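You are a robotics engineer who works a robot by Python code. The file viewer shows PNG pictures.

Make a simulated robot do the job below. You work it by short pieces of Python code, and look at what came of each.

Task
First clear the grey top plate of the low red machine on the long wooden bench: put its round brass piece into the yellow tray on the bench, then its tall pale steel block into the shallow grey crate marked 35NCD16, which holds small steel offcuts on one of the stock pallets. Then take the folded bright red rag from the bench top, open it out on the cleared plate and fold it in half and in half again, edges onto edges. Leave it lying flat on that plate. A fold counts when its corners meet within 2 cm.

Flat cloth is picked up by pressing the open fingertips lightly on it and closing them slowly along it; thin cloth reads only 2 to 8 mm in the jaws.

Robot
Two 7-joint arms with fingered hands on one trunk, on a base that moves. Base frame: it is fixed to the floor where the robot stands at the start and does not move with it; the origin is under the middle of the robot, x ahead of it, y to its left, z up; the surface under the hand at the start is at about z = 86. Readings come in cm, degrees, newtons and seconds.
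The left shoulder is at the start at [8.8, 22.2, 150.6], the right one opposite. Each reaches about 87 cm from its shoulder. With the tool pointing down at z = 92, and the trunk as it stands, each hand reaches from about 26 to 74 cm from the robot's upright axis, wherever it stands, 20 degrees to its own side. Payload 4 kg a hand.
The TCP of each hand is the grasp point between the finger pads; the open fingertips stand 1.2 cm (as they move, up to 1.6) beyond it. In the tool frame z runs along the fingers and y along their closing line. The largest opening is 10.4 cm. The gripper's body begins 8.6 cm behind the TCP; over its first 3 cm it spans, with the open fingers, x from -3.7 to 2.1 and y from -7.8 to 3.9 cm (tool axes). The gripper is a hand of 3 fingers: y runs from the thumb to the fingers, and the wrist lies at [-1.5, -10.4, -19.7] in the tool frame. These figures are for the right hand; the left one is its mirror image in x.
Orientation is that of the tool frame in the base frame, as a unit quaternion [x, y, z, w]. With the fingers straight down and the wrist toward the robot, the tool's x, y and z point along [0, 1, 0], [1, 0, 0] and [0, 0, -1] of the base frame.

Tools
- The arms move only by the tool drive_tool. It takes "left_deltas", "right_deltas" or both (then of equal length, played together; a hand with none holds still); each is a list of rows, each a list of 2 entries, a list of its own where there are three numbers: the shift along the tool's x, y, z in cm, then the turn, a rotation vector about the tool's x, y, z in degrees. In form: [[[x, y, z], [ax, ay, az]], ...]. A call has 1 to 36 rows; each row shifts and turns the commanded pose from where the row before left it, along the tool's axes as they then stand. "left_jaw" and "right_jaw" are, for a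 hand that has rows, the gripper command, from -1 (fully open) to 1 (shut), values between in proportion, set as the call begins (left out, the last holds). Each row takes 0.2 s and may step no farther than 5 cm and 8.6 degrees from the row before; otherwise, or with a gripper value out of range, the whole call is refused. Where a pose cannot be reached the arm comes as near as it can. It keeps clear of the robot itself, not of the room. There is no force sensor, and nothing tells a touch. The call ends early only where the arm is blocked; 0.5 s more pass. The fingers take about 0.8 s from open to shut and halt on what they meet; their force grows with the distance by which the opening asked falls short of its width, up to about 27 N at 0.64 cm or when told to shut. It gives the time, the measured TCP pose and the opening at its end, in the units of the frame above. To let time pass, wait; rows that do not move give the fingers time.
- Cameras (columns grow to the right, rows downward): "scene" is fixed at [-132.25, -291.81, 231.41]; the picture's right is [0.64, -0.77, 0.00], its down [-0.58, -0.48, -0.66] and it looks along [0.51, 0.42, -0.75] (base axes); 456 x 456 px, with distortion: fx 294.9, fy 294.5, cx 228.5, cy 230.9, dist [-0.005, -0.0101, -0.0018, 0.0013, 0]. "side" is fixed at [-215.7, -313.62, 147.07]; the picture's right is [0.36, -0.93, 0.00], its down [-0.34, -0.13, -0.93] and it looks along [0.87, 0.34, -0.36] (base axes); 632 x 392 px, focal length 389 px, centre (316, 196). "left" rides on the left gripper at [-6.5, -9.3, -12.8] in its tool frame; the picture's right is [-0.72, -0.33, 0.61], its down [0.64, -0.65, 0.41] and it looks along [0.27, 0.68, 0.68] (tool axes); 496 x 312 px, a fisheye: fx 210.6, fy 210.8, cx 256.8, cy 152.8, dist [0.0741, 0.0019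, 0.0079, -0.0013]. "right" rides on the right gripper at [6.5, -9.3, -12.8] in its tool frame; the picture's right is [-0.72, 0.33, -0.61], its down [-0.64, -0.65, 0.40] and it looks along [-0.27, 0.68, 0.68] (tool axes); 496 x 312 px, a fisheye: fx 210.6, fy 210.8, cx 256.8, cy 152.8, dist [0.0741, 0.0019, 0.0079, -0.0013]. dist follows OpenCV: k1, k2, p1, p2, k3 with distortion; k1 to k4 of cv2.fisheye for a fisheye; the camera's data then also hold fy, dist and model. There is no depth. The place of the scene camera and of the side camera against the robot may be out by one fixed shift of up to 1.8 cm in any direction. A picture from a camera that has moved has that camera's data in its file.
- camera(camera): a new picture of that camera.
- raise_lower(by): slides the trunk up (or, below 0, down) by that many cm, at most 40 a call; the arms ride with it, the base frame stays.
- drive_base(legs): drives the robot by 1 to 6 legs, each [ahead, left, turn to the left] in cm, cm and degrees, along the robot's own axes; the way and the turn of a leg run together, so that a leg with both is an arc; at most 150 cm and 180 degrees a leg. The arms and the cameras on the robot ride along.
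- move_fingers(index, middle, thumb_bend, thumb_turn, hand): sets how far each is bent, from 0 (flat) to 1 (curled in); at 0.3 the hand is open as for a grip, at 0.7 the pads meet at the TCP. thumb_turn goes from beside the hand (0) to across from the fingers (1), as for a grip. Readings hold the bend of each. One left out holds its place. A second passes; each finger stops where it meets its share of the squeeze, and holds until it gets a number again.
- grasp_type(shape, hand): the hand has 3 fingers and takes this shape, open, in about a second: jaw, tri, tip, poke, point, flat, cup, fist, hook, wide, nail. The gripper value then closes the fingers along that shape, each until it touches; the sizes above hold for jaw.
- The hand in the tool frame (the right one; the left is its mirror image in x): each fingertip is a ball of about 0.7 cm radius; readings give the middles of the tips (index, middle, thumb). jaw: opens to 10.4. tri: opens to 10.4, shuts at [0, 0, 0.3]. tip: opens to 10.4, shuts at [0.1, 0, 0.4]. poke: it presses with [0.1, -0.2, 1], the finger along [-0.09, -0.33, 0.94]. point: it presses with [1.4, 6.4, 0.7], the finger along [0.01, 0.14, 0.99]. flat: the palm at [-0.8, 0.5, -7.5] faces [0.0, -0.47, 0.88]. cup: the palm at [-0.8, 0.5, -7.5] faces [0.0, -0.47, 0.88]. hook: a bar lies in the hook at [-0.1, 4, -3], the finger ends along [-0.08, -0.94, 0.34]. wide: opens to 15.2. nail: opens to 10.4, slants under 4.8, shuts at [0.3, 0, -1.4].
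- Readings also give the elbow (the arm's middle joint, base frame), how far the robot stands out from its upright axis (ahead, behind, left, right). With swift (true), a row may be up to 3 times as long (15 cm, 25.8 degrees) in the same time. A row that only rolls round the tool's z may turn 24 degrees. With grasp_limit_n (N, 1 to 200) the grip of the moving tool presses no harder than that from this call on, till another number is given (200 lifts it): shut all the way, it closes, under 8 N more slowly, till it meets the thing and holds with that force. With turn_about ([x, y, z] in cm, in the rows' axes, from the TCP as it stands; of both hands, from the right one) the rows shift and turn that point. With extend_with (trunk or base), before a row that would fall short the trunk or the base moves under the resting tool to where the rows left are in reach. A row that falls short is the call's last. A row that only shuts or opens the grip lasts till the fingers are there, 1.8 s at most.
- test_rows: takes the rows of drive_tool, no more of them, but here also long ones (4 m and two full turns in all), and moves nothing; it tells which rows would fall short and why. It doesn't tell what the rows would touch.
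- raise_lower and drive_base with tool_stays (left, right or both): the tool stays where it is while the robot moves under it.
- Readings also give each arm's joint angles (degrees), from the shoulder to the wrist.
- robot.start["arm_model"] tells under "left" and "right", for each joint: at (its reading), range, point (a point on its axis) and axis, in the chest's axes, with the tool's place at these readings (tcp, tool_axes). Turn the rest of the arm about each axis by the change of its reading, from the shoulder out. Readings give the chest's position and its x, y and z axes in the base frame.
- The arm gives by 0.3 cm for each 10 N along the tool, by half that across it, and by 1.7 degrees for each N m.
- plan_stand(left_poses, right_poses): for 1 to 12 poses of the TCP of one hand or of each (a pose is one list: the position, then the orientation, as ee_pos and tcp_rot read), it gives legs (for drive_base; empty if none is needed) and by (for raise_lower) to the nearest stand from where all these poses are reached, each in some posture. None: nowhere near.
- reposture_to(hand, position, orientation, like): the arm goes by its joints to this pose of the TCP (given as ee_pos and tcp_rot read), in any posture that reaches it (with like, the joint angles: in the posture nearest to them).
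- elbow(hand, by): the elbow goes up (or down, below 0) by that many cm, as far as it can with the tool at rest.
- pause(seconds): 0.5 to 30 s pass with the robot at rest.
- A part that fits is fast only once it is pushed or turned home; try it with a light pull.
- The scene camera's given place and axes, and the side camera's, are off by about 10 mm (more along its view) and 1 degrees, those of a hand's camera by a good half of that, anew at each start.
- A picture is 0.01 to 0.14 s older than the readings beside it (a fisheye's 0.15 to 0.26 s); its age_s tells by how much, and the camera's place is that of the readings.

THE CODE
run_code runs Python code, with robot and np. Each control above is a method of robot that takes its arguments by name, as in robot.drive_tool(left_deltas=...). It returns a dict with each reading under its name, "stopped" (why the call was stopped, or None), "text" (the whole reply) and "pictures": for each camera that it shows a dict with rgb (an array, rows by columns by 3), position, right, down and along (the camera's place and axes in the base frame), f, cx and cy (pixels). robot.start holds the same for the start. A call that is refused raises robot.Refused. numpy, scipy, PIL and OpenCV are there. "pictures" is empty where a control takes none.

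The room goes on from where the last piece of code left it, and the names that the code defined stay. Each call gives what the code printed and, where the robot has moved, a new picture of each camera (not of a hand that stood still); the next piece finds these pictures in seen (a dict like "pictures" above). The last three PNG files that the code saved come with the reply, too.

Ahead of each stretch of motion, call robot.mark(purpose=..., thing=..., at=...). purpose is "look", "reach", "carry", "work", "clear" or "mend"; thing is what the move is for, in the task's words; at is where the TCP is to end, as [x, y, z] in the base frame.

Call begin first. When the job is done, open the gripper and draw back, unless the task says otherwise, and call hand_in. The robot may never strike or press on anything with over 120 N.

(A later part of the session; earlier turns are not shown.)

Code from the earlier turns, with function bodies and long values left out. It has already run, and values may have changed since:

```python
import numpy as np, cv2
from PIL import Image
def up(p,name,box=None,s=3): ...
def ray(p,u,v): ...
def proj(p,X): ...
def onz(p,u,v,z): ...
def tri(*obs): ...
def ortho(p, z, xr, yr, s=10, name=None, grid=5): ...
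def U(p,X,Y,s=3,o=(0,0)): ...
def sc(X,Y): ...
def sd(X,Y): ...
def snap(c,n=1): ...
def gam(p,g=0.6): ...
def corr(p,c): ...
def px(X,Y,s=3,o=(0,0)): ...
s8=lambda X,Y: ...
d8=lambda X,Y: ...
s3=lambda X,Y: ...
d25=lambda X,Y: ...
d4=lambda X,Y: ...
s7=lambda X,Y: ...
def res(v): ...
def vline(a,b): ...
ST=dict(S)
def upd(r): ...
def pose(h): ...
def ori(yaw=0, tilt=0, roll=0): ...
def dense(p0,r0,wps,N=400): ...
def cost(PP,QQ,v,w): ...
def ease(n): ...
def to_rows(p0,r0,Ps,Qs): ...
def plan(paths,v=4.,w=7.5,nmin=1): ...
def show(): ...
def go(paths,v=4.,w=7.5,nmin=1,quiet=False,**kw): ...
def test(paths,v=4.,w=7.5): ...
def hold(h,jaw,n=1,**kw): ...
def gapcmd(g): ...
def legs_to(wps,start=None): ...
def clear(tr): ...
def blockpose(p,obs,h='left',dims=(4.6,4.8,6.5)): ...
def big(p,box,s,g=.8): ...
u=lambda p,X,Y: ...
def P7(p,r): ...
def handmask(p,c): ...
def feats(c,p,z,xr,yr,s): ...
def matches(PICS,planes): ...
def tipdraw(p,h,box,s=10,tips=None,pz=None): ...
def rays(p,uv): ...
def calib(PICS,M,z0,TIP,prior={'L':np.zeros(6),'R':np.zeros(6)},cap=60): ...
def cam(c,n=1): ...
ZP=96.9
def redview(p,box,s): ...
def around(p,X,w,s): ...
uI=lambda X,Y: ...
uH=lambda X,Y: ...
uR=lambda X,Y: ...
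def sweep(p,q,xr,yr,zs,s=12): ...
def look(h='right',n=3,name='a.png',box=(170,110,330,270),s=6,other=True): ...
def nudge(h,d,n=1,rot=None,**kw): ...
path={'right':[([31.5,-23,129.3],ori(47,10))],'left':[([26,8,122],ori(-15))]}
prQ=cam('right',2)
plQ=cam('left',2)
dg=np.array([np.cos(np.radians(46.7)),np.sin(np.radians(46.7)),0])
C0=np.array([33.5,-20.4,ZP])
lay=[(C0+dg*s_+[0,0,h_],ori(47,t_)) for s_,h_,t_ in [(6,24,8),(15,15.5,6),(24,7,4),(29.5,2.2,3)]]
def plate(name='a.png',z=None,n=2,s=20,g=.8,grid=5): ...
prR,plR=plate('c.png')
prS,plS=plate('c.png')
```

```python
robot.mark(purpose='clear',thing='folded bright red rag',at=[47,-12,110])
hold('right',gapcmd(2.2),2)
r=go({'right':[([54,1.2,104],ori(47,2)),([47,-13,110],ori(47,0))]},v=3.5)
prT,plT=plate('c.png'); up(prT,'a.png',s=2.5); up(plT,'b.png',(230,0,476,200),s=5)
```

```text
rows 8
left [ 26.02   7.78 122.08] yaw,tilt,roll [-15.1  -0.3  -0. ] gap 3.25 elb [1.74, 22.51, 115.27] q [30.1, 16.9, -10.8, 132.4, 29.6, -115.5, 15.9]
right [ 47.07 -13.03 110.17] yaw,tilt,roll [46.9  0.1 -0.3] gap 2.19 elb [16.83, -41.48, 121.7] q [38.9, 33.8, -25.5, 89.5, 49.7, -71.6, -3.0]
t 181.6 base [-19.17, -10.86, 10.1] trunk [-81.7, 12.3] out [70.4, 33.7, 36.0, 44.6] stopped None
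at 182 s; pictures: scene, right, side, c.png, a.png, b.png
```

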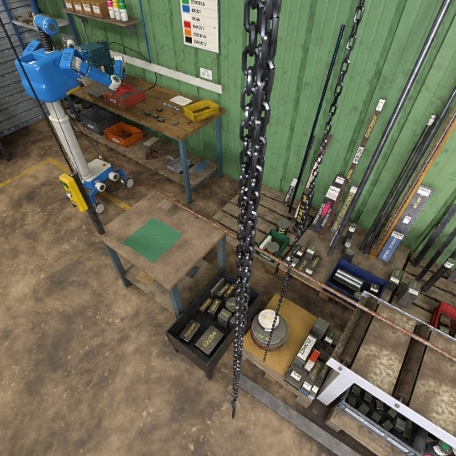

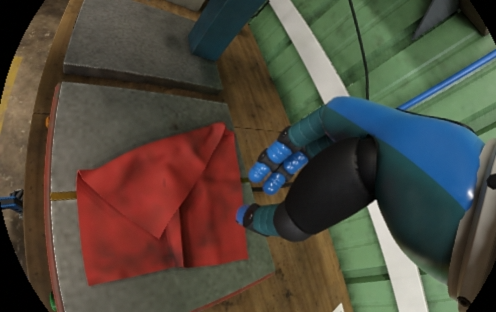

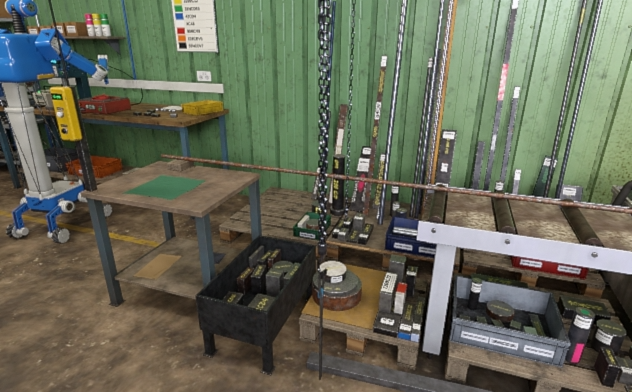

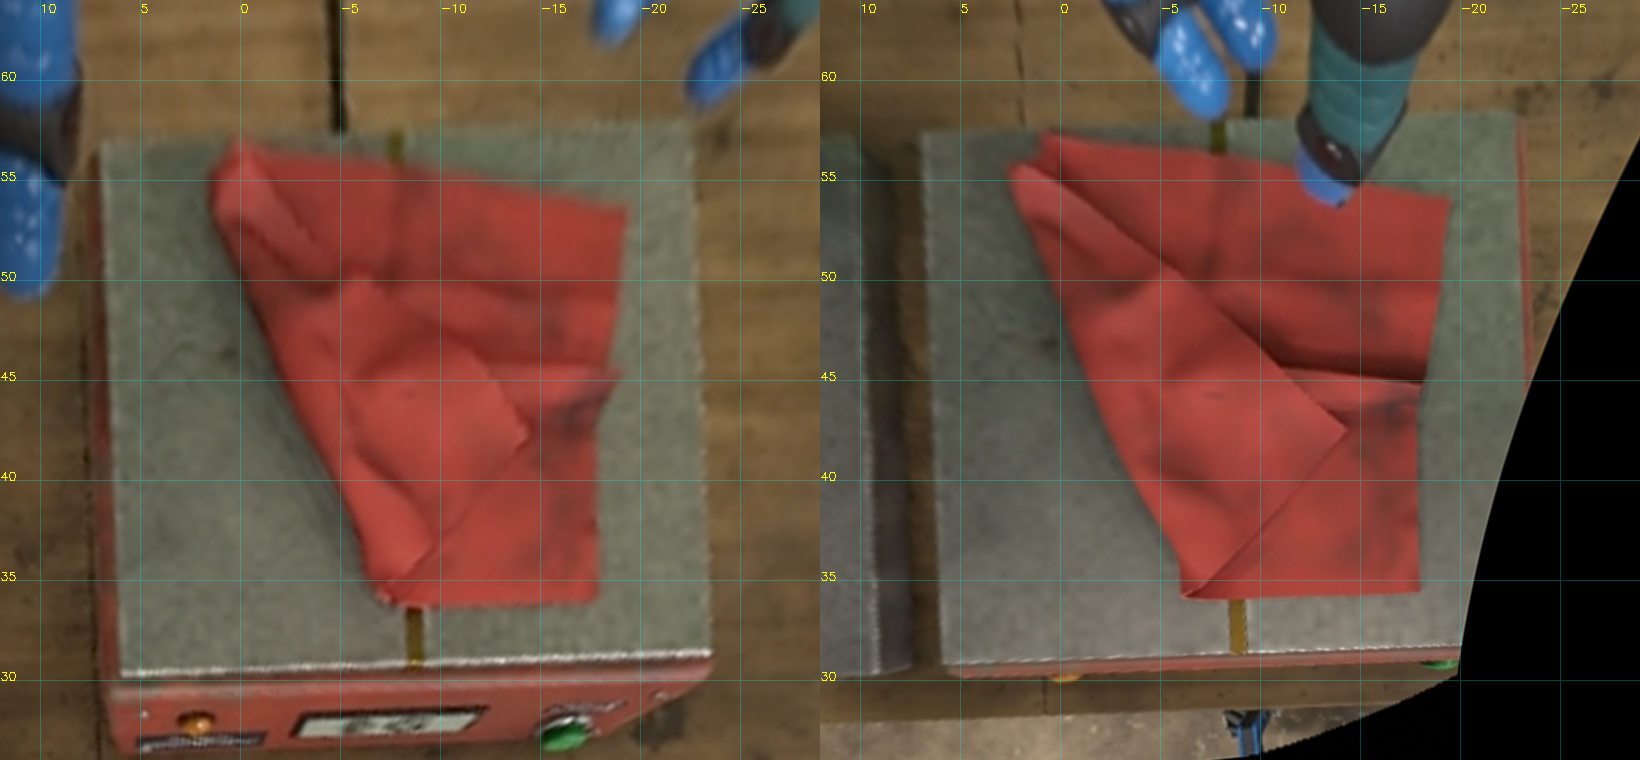

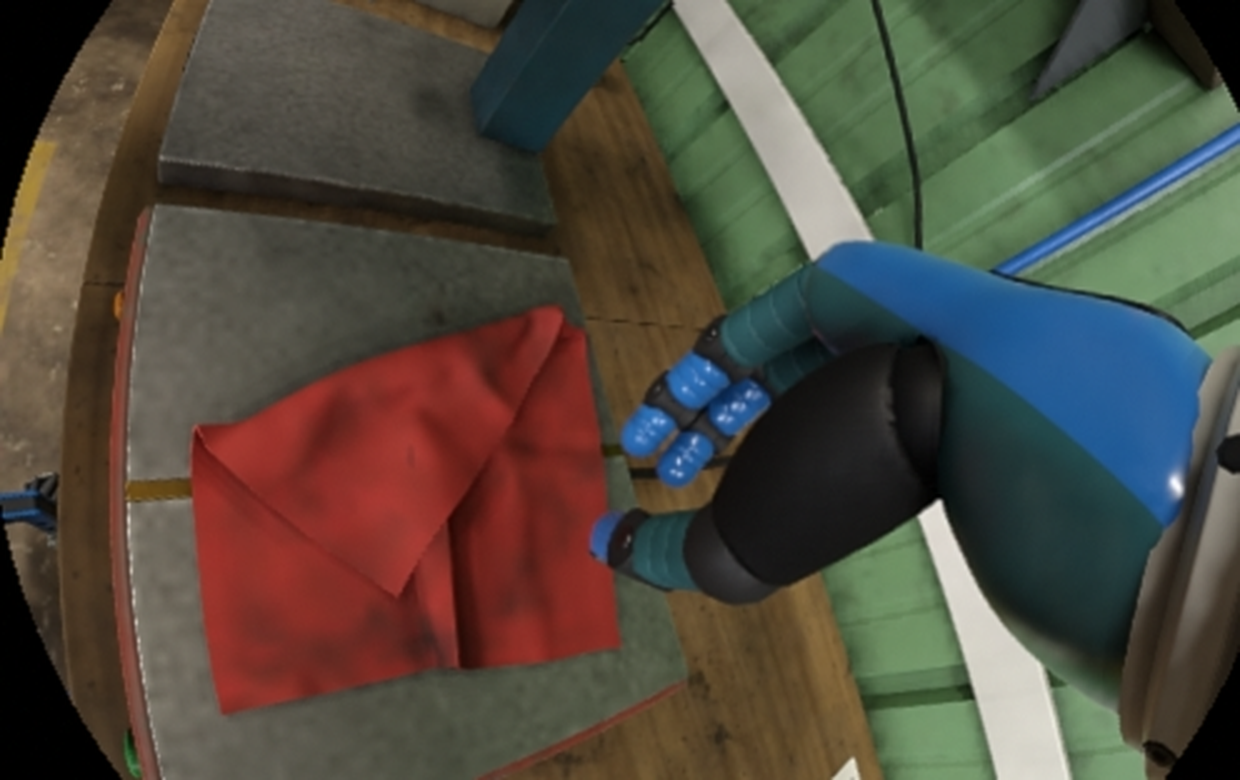

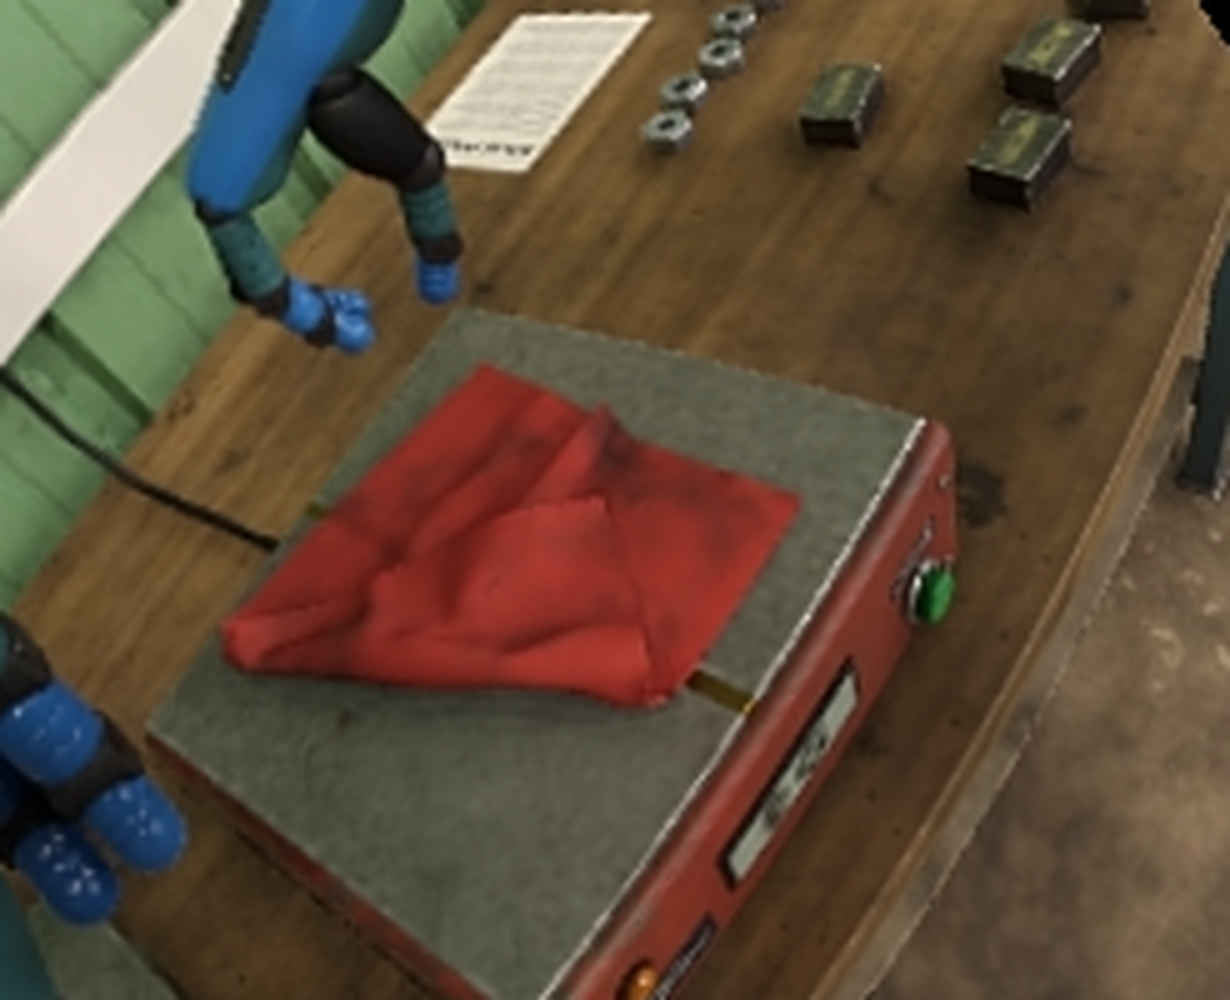

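```python
def fromortho(p,X,Y,z=None,s=20,xr=(26,64),yr=(-29,12)):
    z=z or ZP+.3
    return (p,*proj(p,[xr[1]-Y/s,yr[1]-X/s,z]))
print('D',tri(fromortho(plT,528,436),fromortho(prT,1350-820,430)))
print('C',tri(fromortho(plT,600,597),fromortho(prT,1419-820,590)))
print('B',tri(fromortho(plT,627,209),fromortho(prT,1450-820,198)))
print('pleat',tri(fromortho(plT,620,372),fromortho(prT,1423-820,385)))
print('mid CD',tri(fromortho(plT,378,595),fromortho(prT,1181-820,596)))
def dirv(a): return np.array([np.cos(np.radians(a)),np.sin(np.radians(a)),0])
Dt=np.array([42.5,-14.4,0]); aD=96
PD=Dt+dirv(aD)*(0.9+1.65)+dirv(aD+90)*0.1
print(PD)
robot.mark(purpose='reach',thing='folded bright red rag',at=[PD[0],PD[1],98.2])
path={'right':[(PD+[1,0,104],ori(80)),(PD+[0,0,100.3],ori(aD))]}
t=test(path,3)
r=go(path,v=3,right_jaw=gapcmd(1.95))
prU,plU=look(); ortho(gam(prU,.8),ZP+.6,(36,50),(-20,-4),50,'b.png',1); print(ST['right_fingertips'])
```

```text
D (array([ 42.53, -14.54,  96.83]), [0.08, 0.08])
C (array([ 34.39, -18.08,  96.87]), [0.13, 0.13])
B (array([ 54.32, -19.66,  96.65]), [0.17, 0.17])
pleat (array([ 44.16, -18.  ,  98.79]), [0.04, 0.04])
mid CD (array([34.07, -6.52, 97.98]), [0.26, 0.26])
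[ 42.13 -11.87   0.  ]
every row is in reach
right fingertips at the last pose, as now bent (base frame): [[41.1, -10.2, 99.8], [42.8, -10.0, 99.8], [42.1, -13.8, 99.9]]
rows 8
left [ 26.03   7.81 122.07] yaw,tilt,roll [-15.1  -0.3  -0. ] gap 3.25 elb [1.82, 22.92, 115.24] q [30.1, 16.9, -10.8, 132.4, 29.6, -115.5, 15.9]
right [ 41.83 -11.87 100.15] yaw,tilt,roll [96.2  0.2  0.2] gap 2.09 elb [17.17, -39.28, 120.95] q [39.9, 29.8, -31.4, 69.7, 77.6, -74.7, -64.0]
t 183.5 base [-19.17, -10.86, 10.1] trunk [-81.7, 12.3] out [65.8, 33.7, 36.1, 42.3] stopped None
[[0.62, 1.68, 0.41], [-1.01, 1.71, 0.4], [0.01, -1.81, 0.31]]
at 184 s; pictures: scene, right, side, a.png, b.png
```

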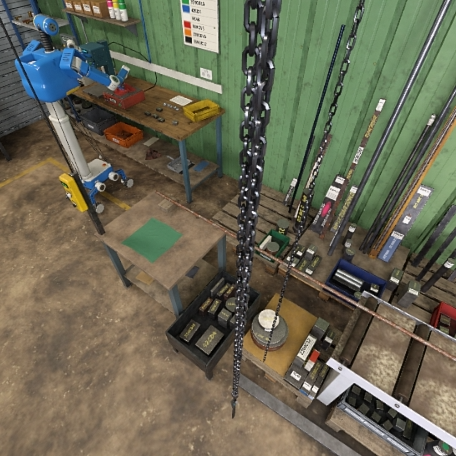

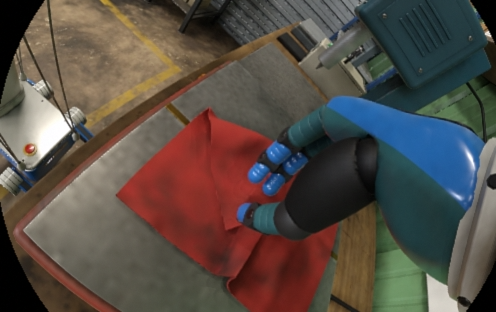

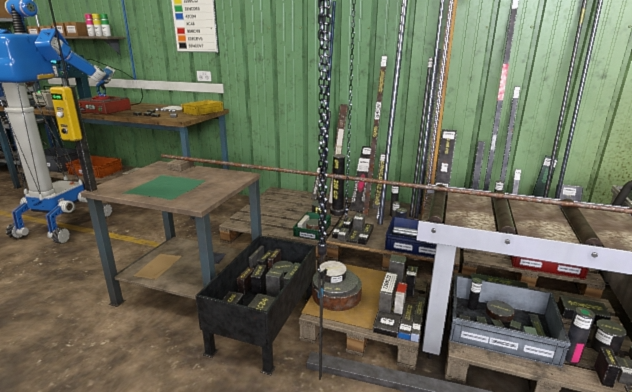

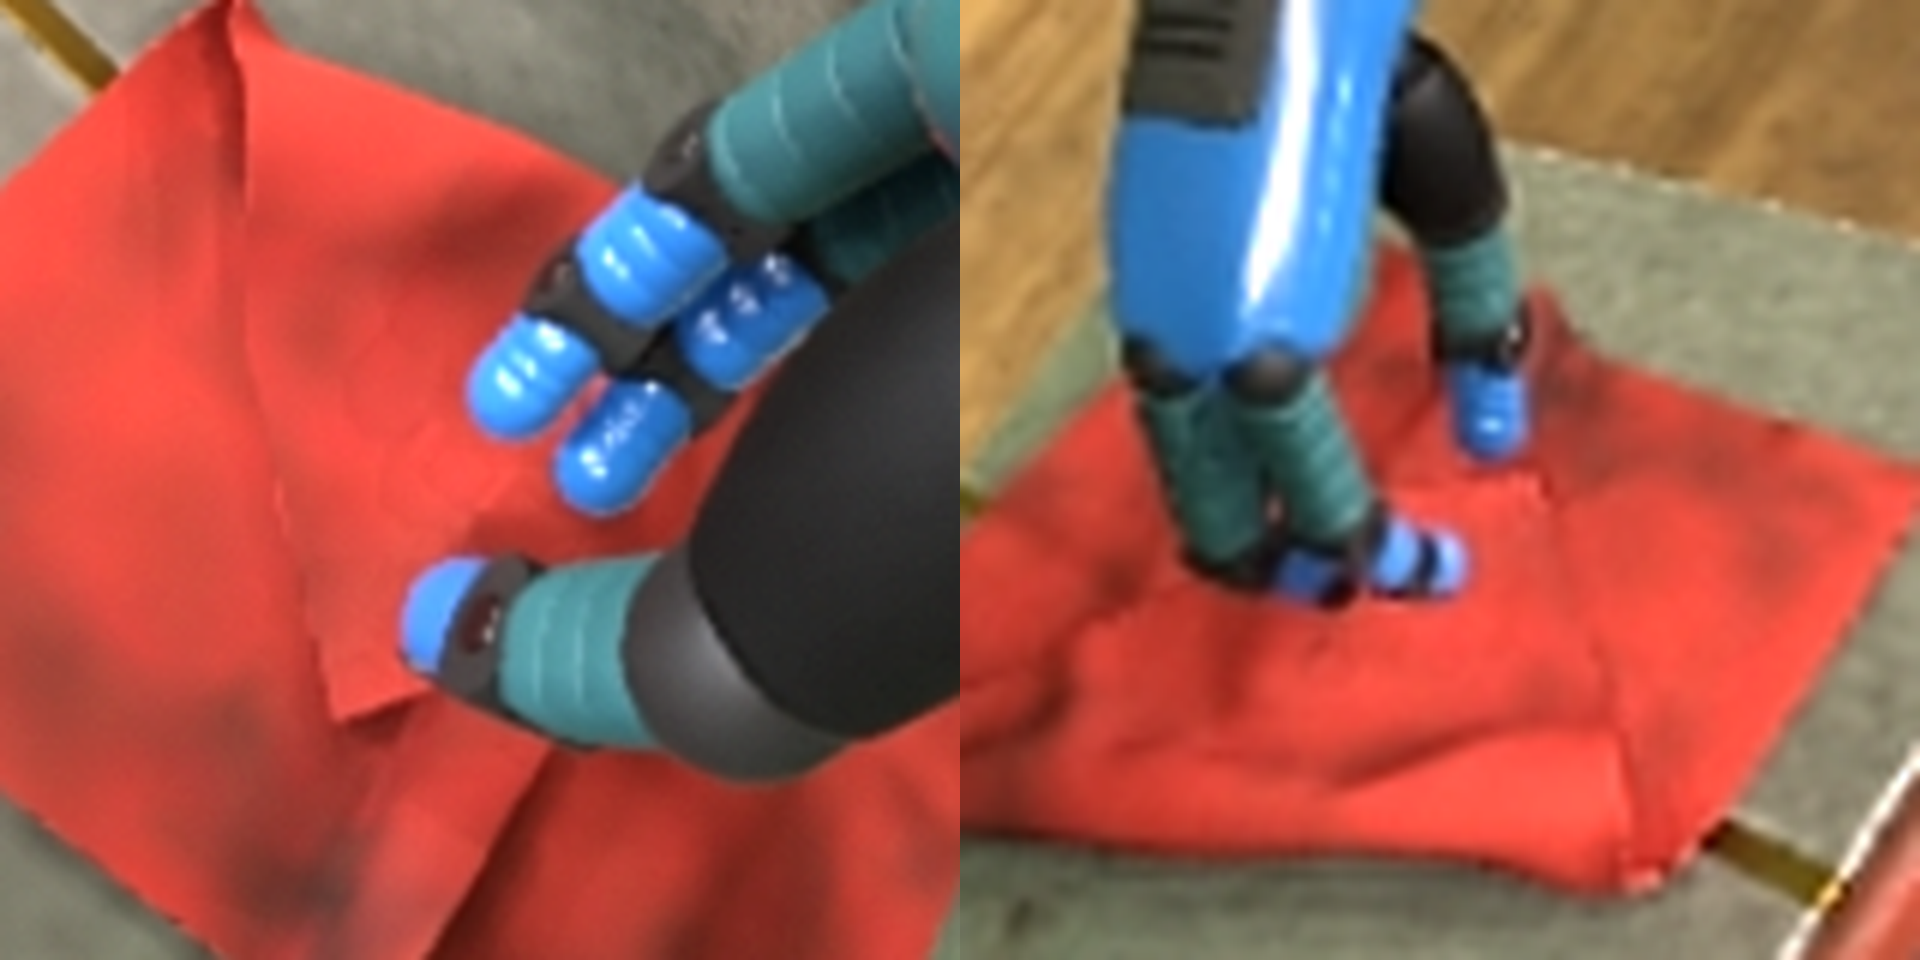

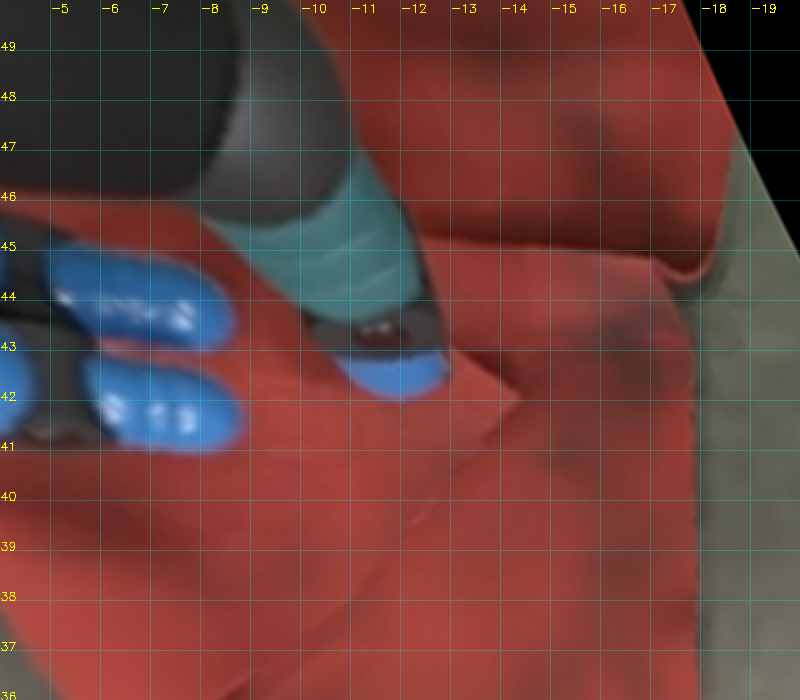

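```python
r=go({'right':[([41.8,-11.65,97.9],ori(aD))]},v=1.0)
prV,plV=look(name='b.png'); print(ST['right_fingertips'])
r=hold('right',1,1,grasp_limit_n=5); show()
prW,plW=look(); print(ST['right_fingertips'])
```

```text
rows 4
left [ 26.     7.8  122.09] yaw,tilt,roll [-15.1  -0.3  -0. ] gap 3.25 elb [1.82, 22.92, 115.24] q [30.1, 16.9, -10.8, 132.4, 29.6, -115.5, 15.9]
right [ 41.88 -11.57  98.08] yaw,tilt,roll [96.  -0.2  0. ] gap 2.09 elb [17.07, -38.58, 120.18] q [39.7, 28.3, -32.1, 66.5, 76.8, -72.9, -66.1]
t 184.6 base [-19.17, -10.86, 10.1] trunk [-81.7, 12.3] out [65.8, 33.7, 36.0, 41.5] stopped None
[[0.62, 1.68, 0.41], [-1.01, 1.71, 0.4], [0.01, -1.81, 0.31]]
left [ 25.97   7.81 122.09] yaw,tilt,roll [-15.1  -0.3  -0. ] gap 3.25 elb [1.82, 22.92, 115.24] q [30.1, 16.9, -10.8, 132.4, 29.6, -115.5, 15.9]
right [ 41.84 -11.54  98.09] yaw,tilt,roll [96.  -0.2  0. ] gap 0.54 elb [17.07, -38.58, 120.18] q [39.7, 28.3, -32.2, 66.5, 76.8, -72.9, -66.1]
t 185.4 base [-19.17, -10.86, 10.1] trunk [-81.7, 12.3] out [65.7, 33.7, 36.1, 41.5] stopped None
[[0.67, 0.97, 0.47], [-1.03, 0.83, 0.44], [0.04, -1.29, 0.26]]
at 186 s; pictures: scene, right, side, b.png, a.png
```

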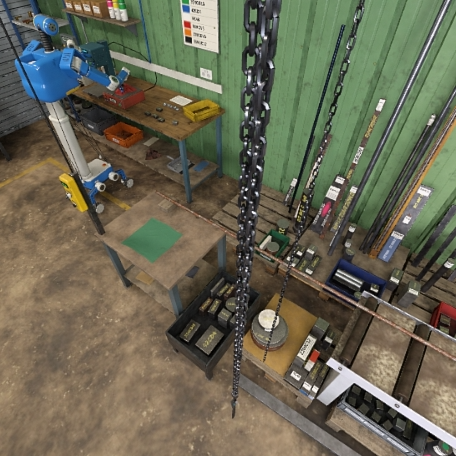

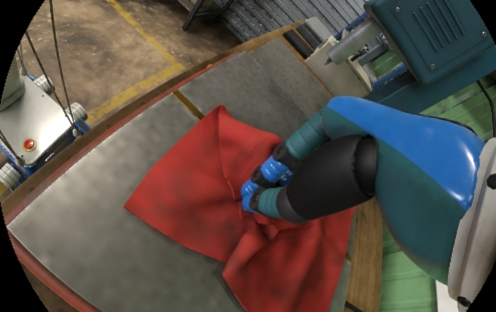

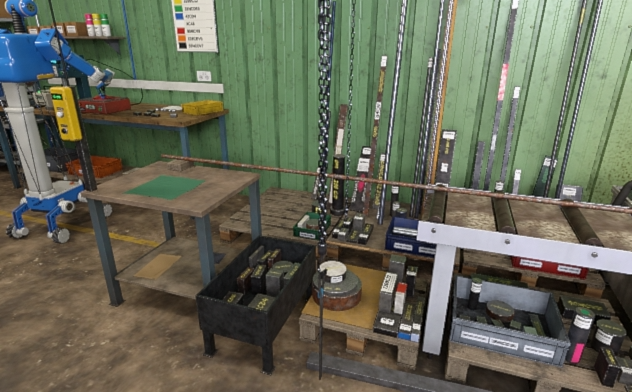

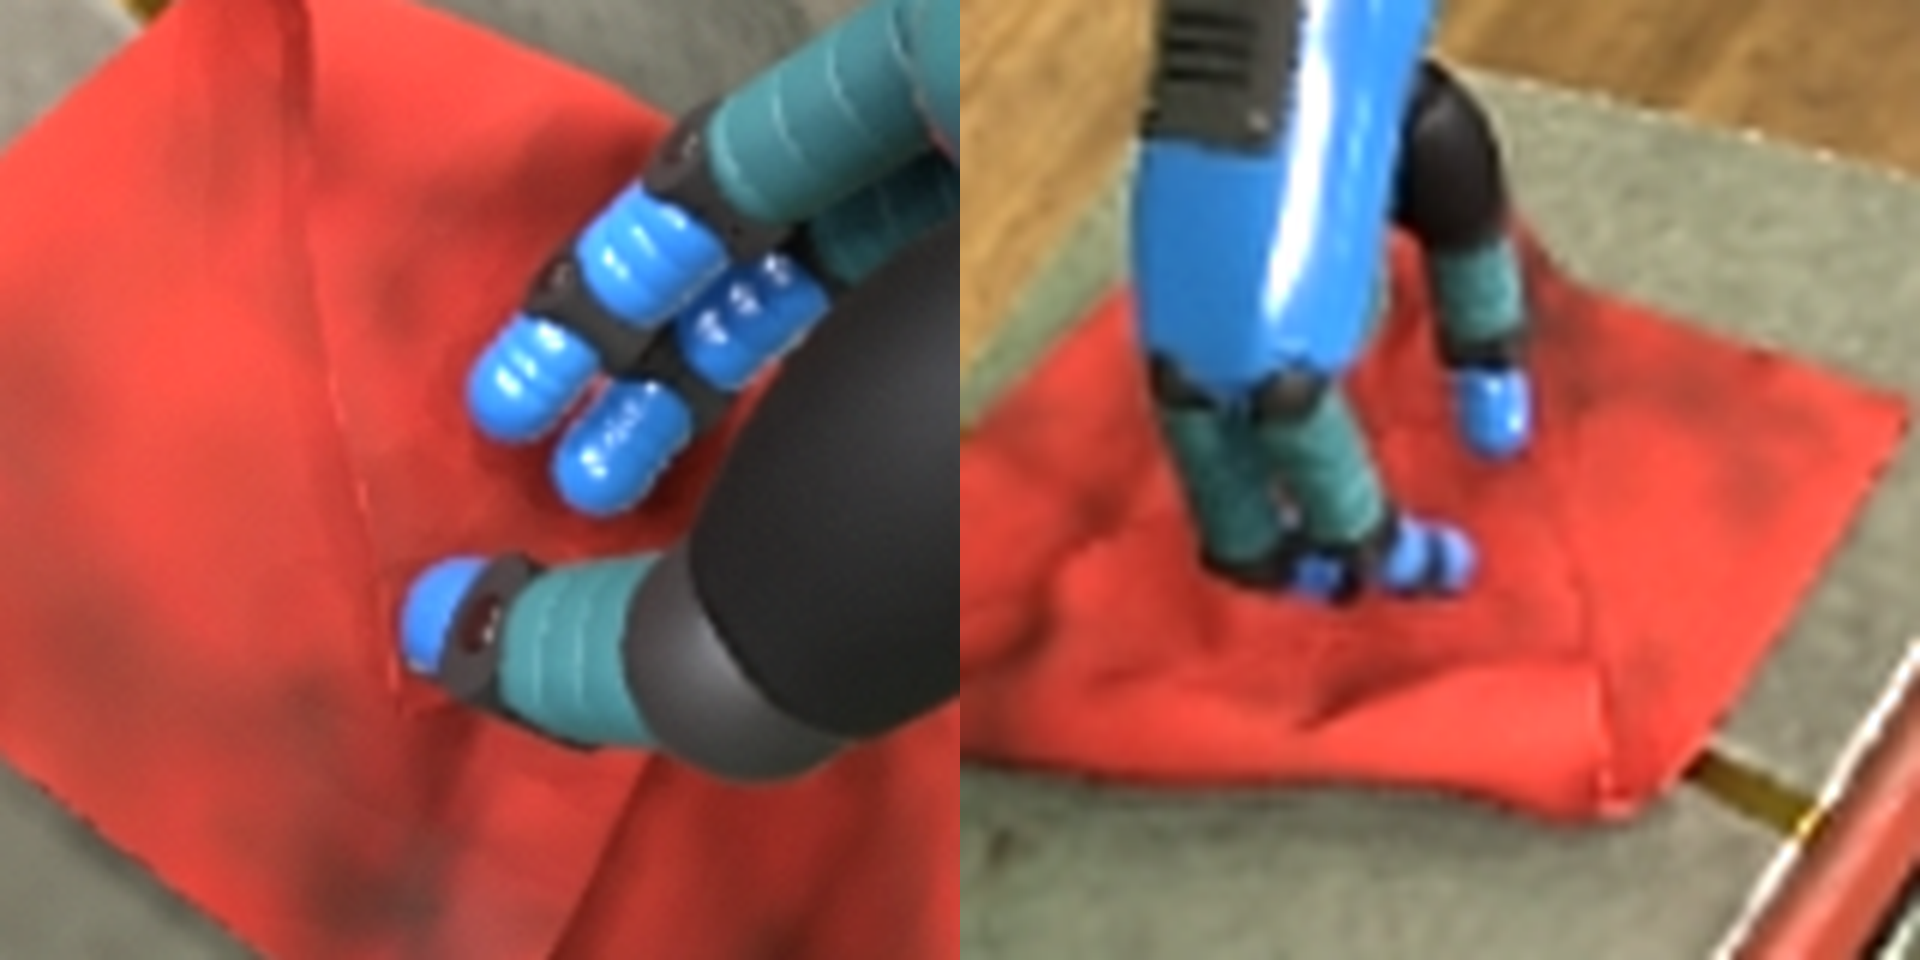

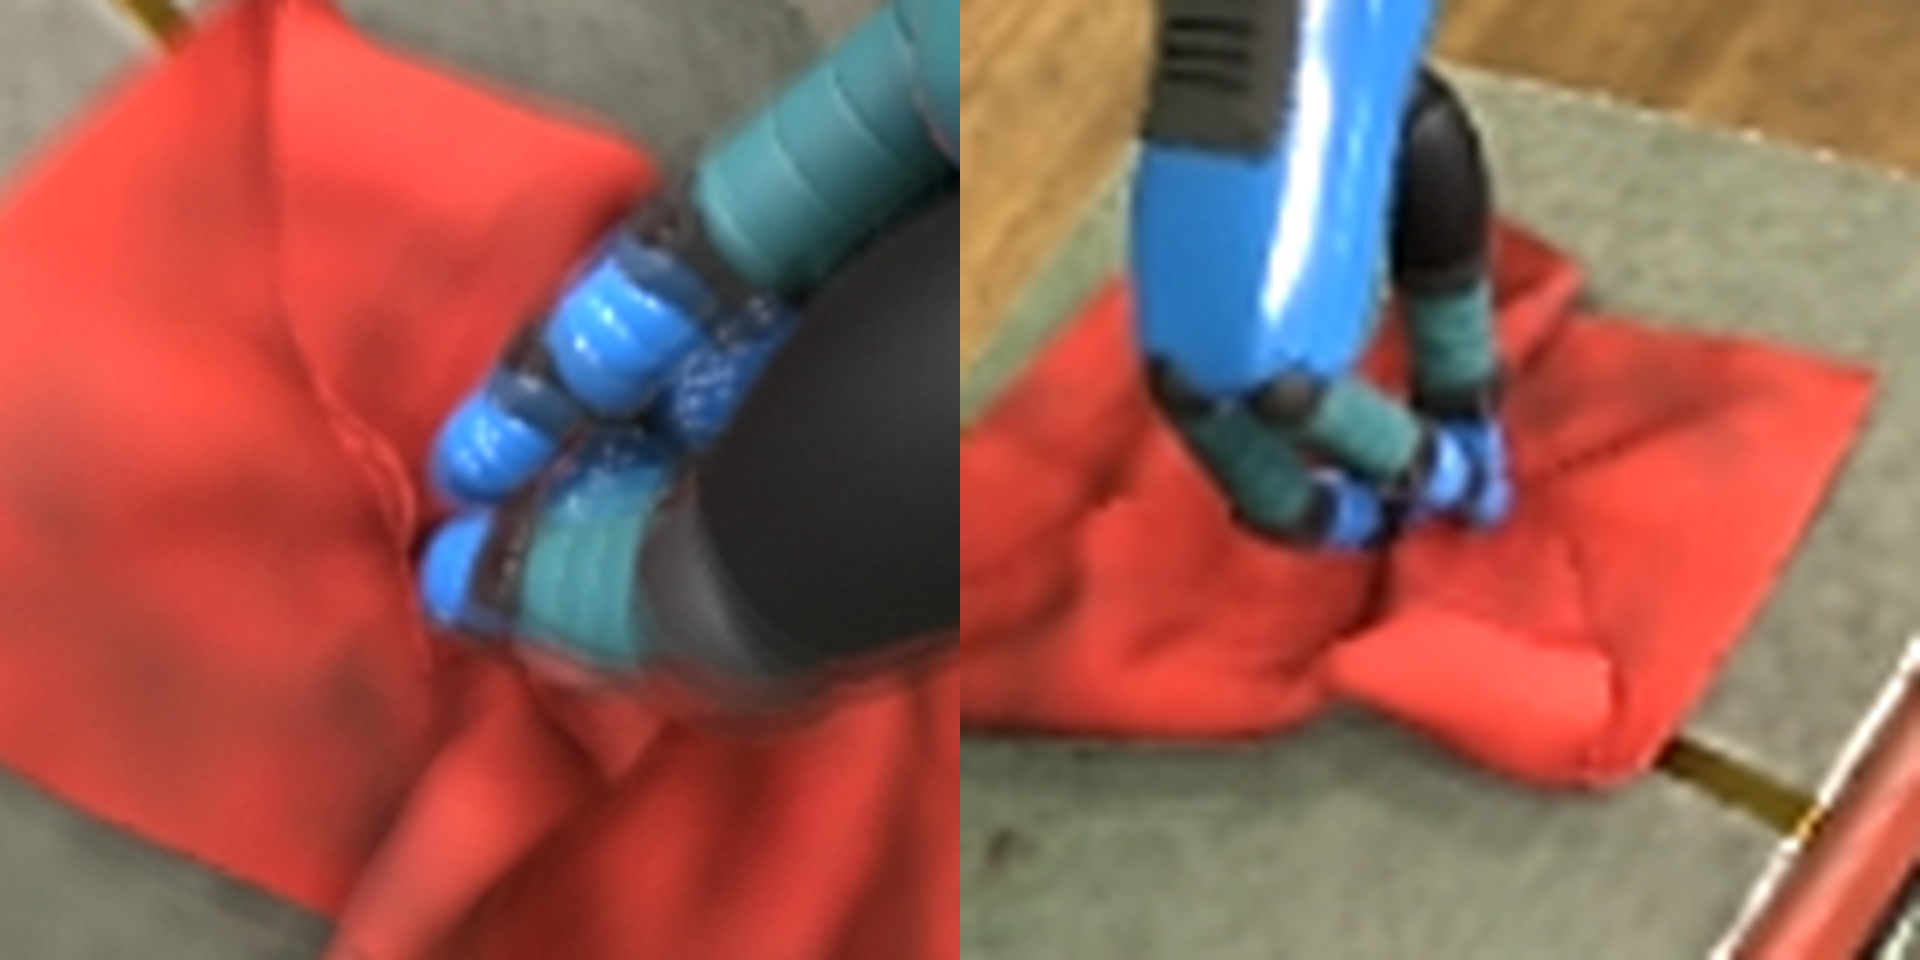

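```python
robot.mark(purpose='work',thing='folded bright red rag',at=[35.5,3,99.5])
r=go({'right':[([41.5,-10.8,101.3],ori(aD))]},v=1.2)
prX,plX=look(box=(110,90,350,310),s=4); print(ST['right_fingertips'])
```

```text
rows 4
left [ 26.02   7.8  122.08] yaw,tilt,roll [-15.1  -0.3  -0. ] gap 3.25 elb [1.87, 22.79, 115.01] q [30.1, 16.9, -10.8, 132.4, 29.6, -115.5, 15.9]
right [ 41.54 -10.84 101.14] yaw,tilt,roll [96.  -0.3  0. ] gap 0.04 elb [17.4, -39.19, 121.13] q [40.4, 29.6, -31.7, 71.5, 76.5, -75.1, -61.3]
t 187.6 base [-19.17, -10.86, 10.1] trunk [-81.7, 12.3] out [65.7, 33.7, 36.0, 42.1] stopped None
[[0.57, -0.09, 0.32], [-1.03, 0.21, 0.45], [-0.05, -0.59, 0.23]]
at 188 s; pictures: scene, right, side, a.png
```

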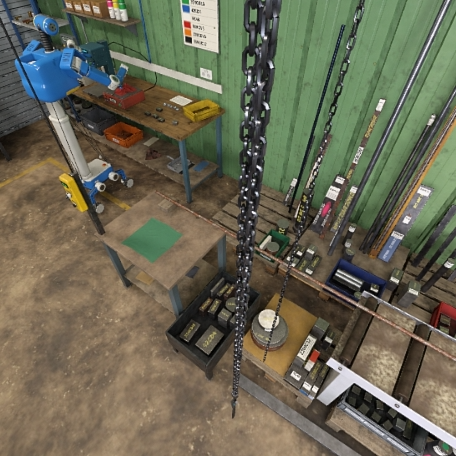

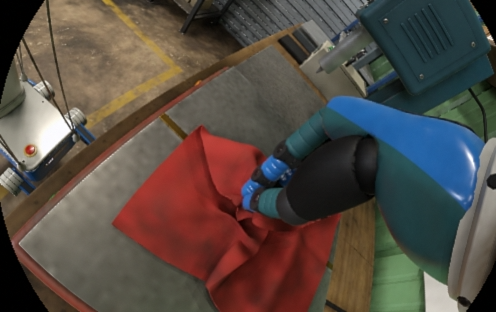

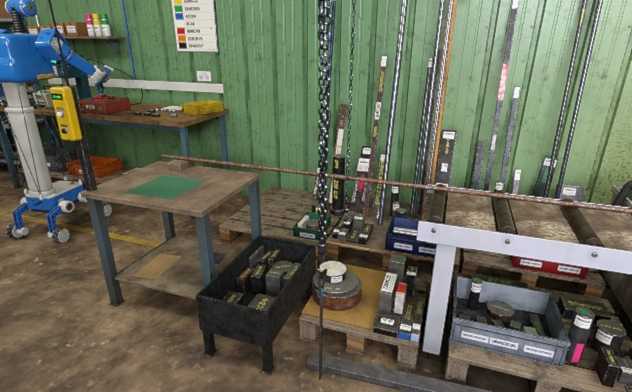

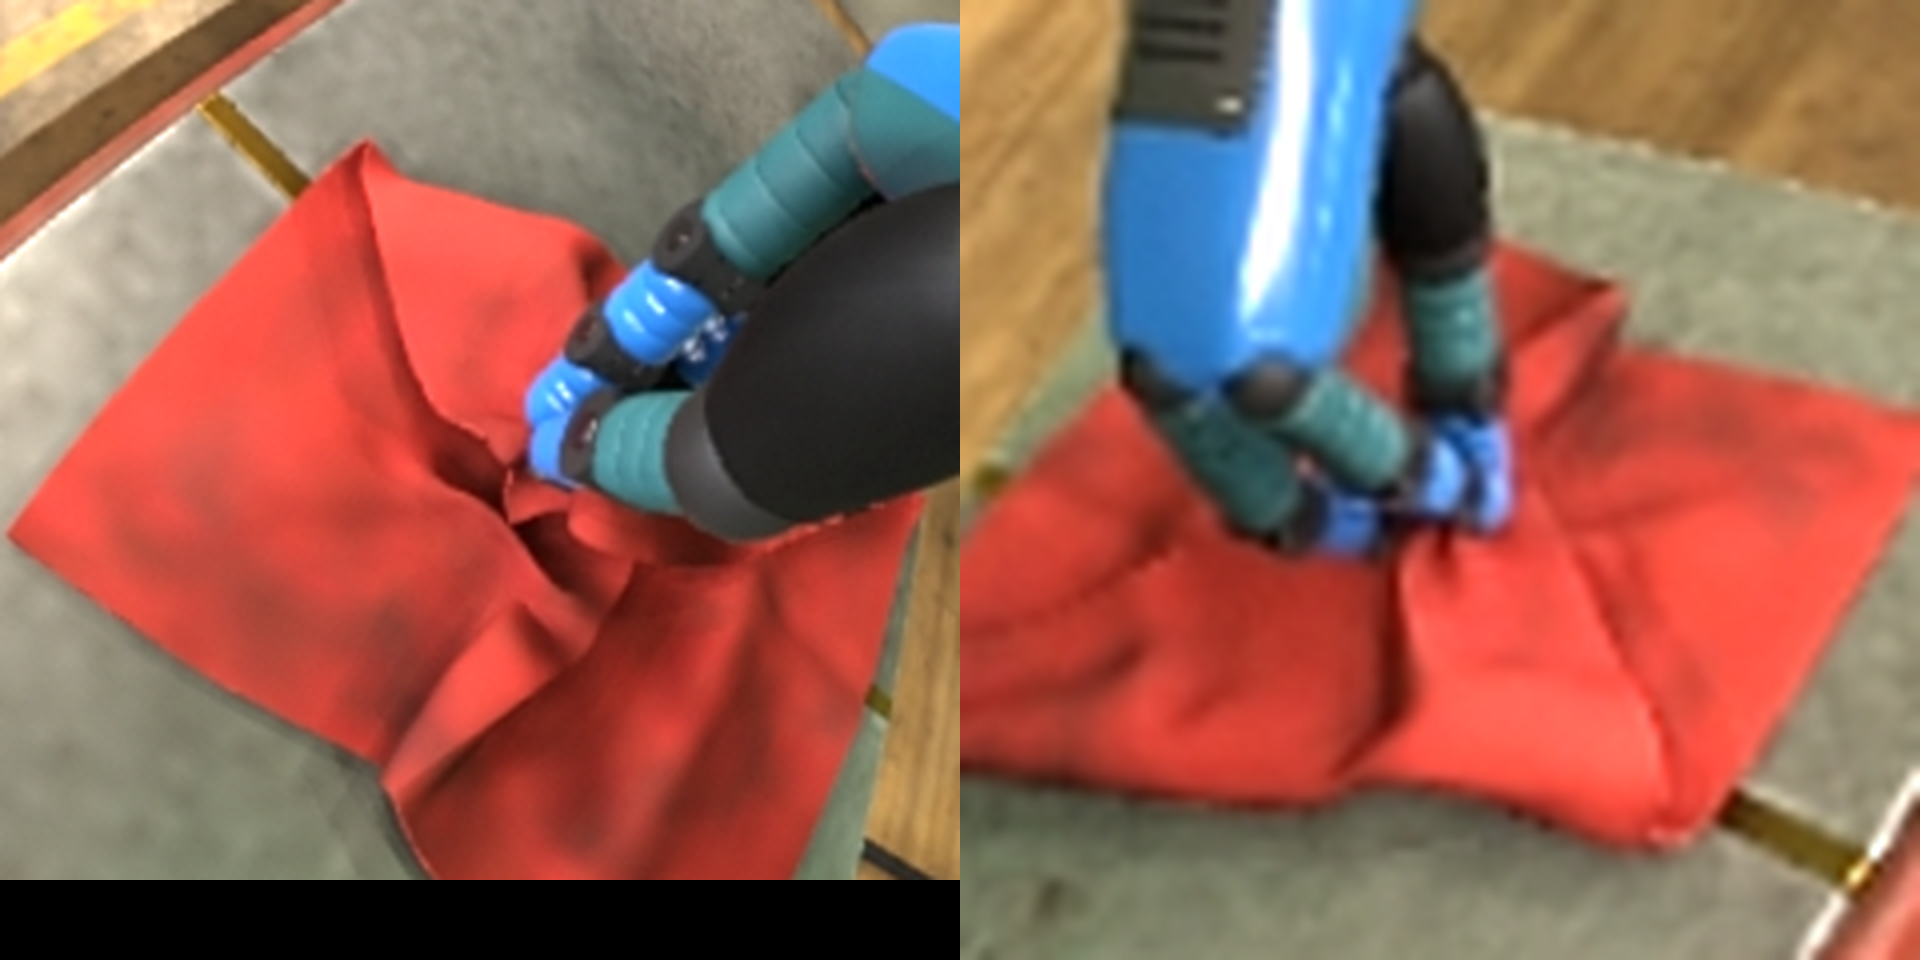

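```python
path={'right':[([40.6,-8.3,104],ori(98)),([39,-4.3,105.3],ori(102)),([37.6,-0.5,104.2],ori(105))]}
t=test(path,2)
r=go(path,v=1.8)
prY,plY=plate('c.png'); up(prY,'a.png',s=2.5); up(plY,'b.png',(230,0,476,200),s=5)
```

```text
every row is in reach
right fingertips at the last pose, as now bent (base frame): [[37.0, -0.9, 104.0], [38.6, -0.1, 103.8], [37.8, -1.2, 104.0]]
rows 9
left [ 25.98   7.91 122.06] yaw,tilt,roll [-15.1  -0.3  -0. ] gap 3.25 elb [1.74, 22.71, 115.22] q [30.1, 16.9, -10.8, 132.4, 29.6, -115.6, 15.9]
right [ 37.44  -0.71 104.32] yaw,tilt,roll [104.9   0.3  -0.3] gap 0.04 elb [18.63, -33.32, 121.53] q [46.2, 21.1, -36.5, 73.0, 74.4, -77.2, -57.2]
t 190.3 base [-19.17, -10.86, 10.1] trunk [-81.7, 12.3] out [65.2, 33.7, 36.1, 36.8] stopped None
at 190 s; pictures: scene, right, side, c.png, a.png, b.png
```

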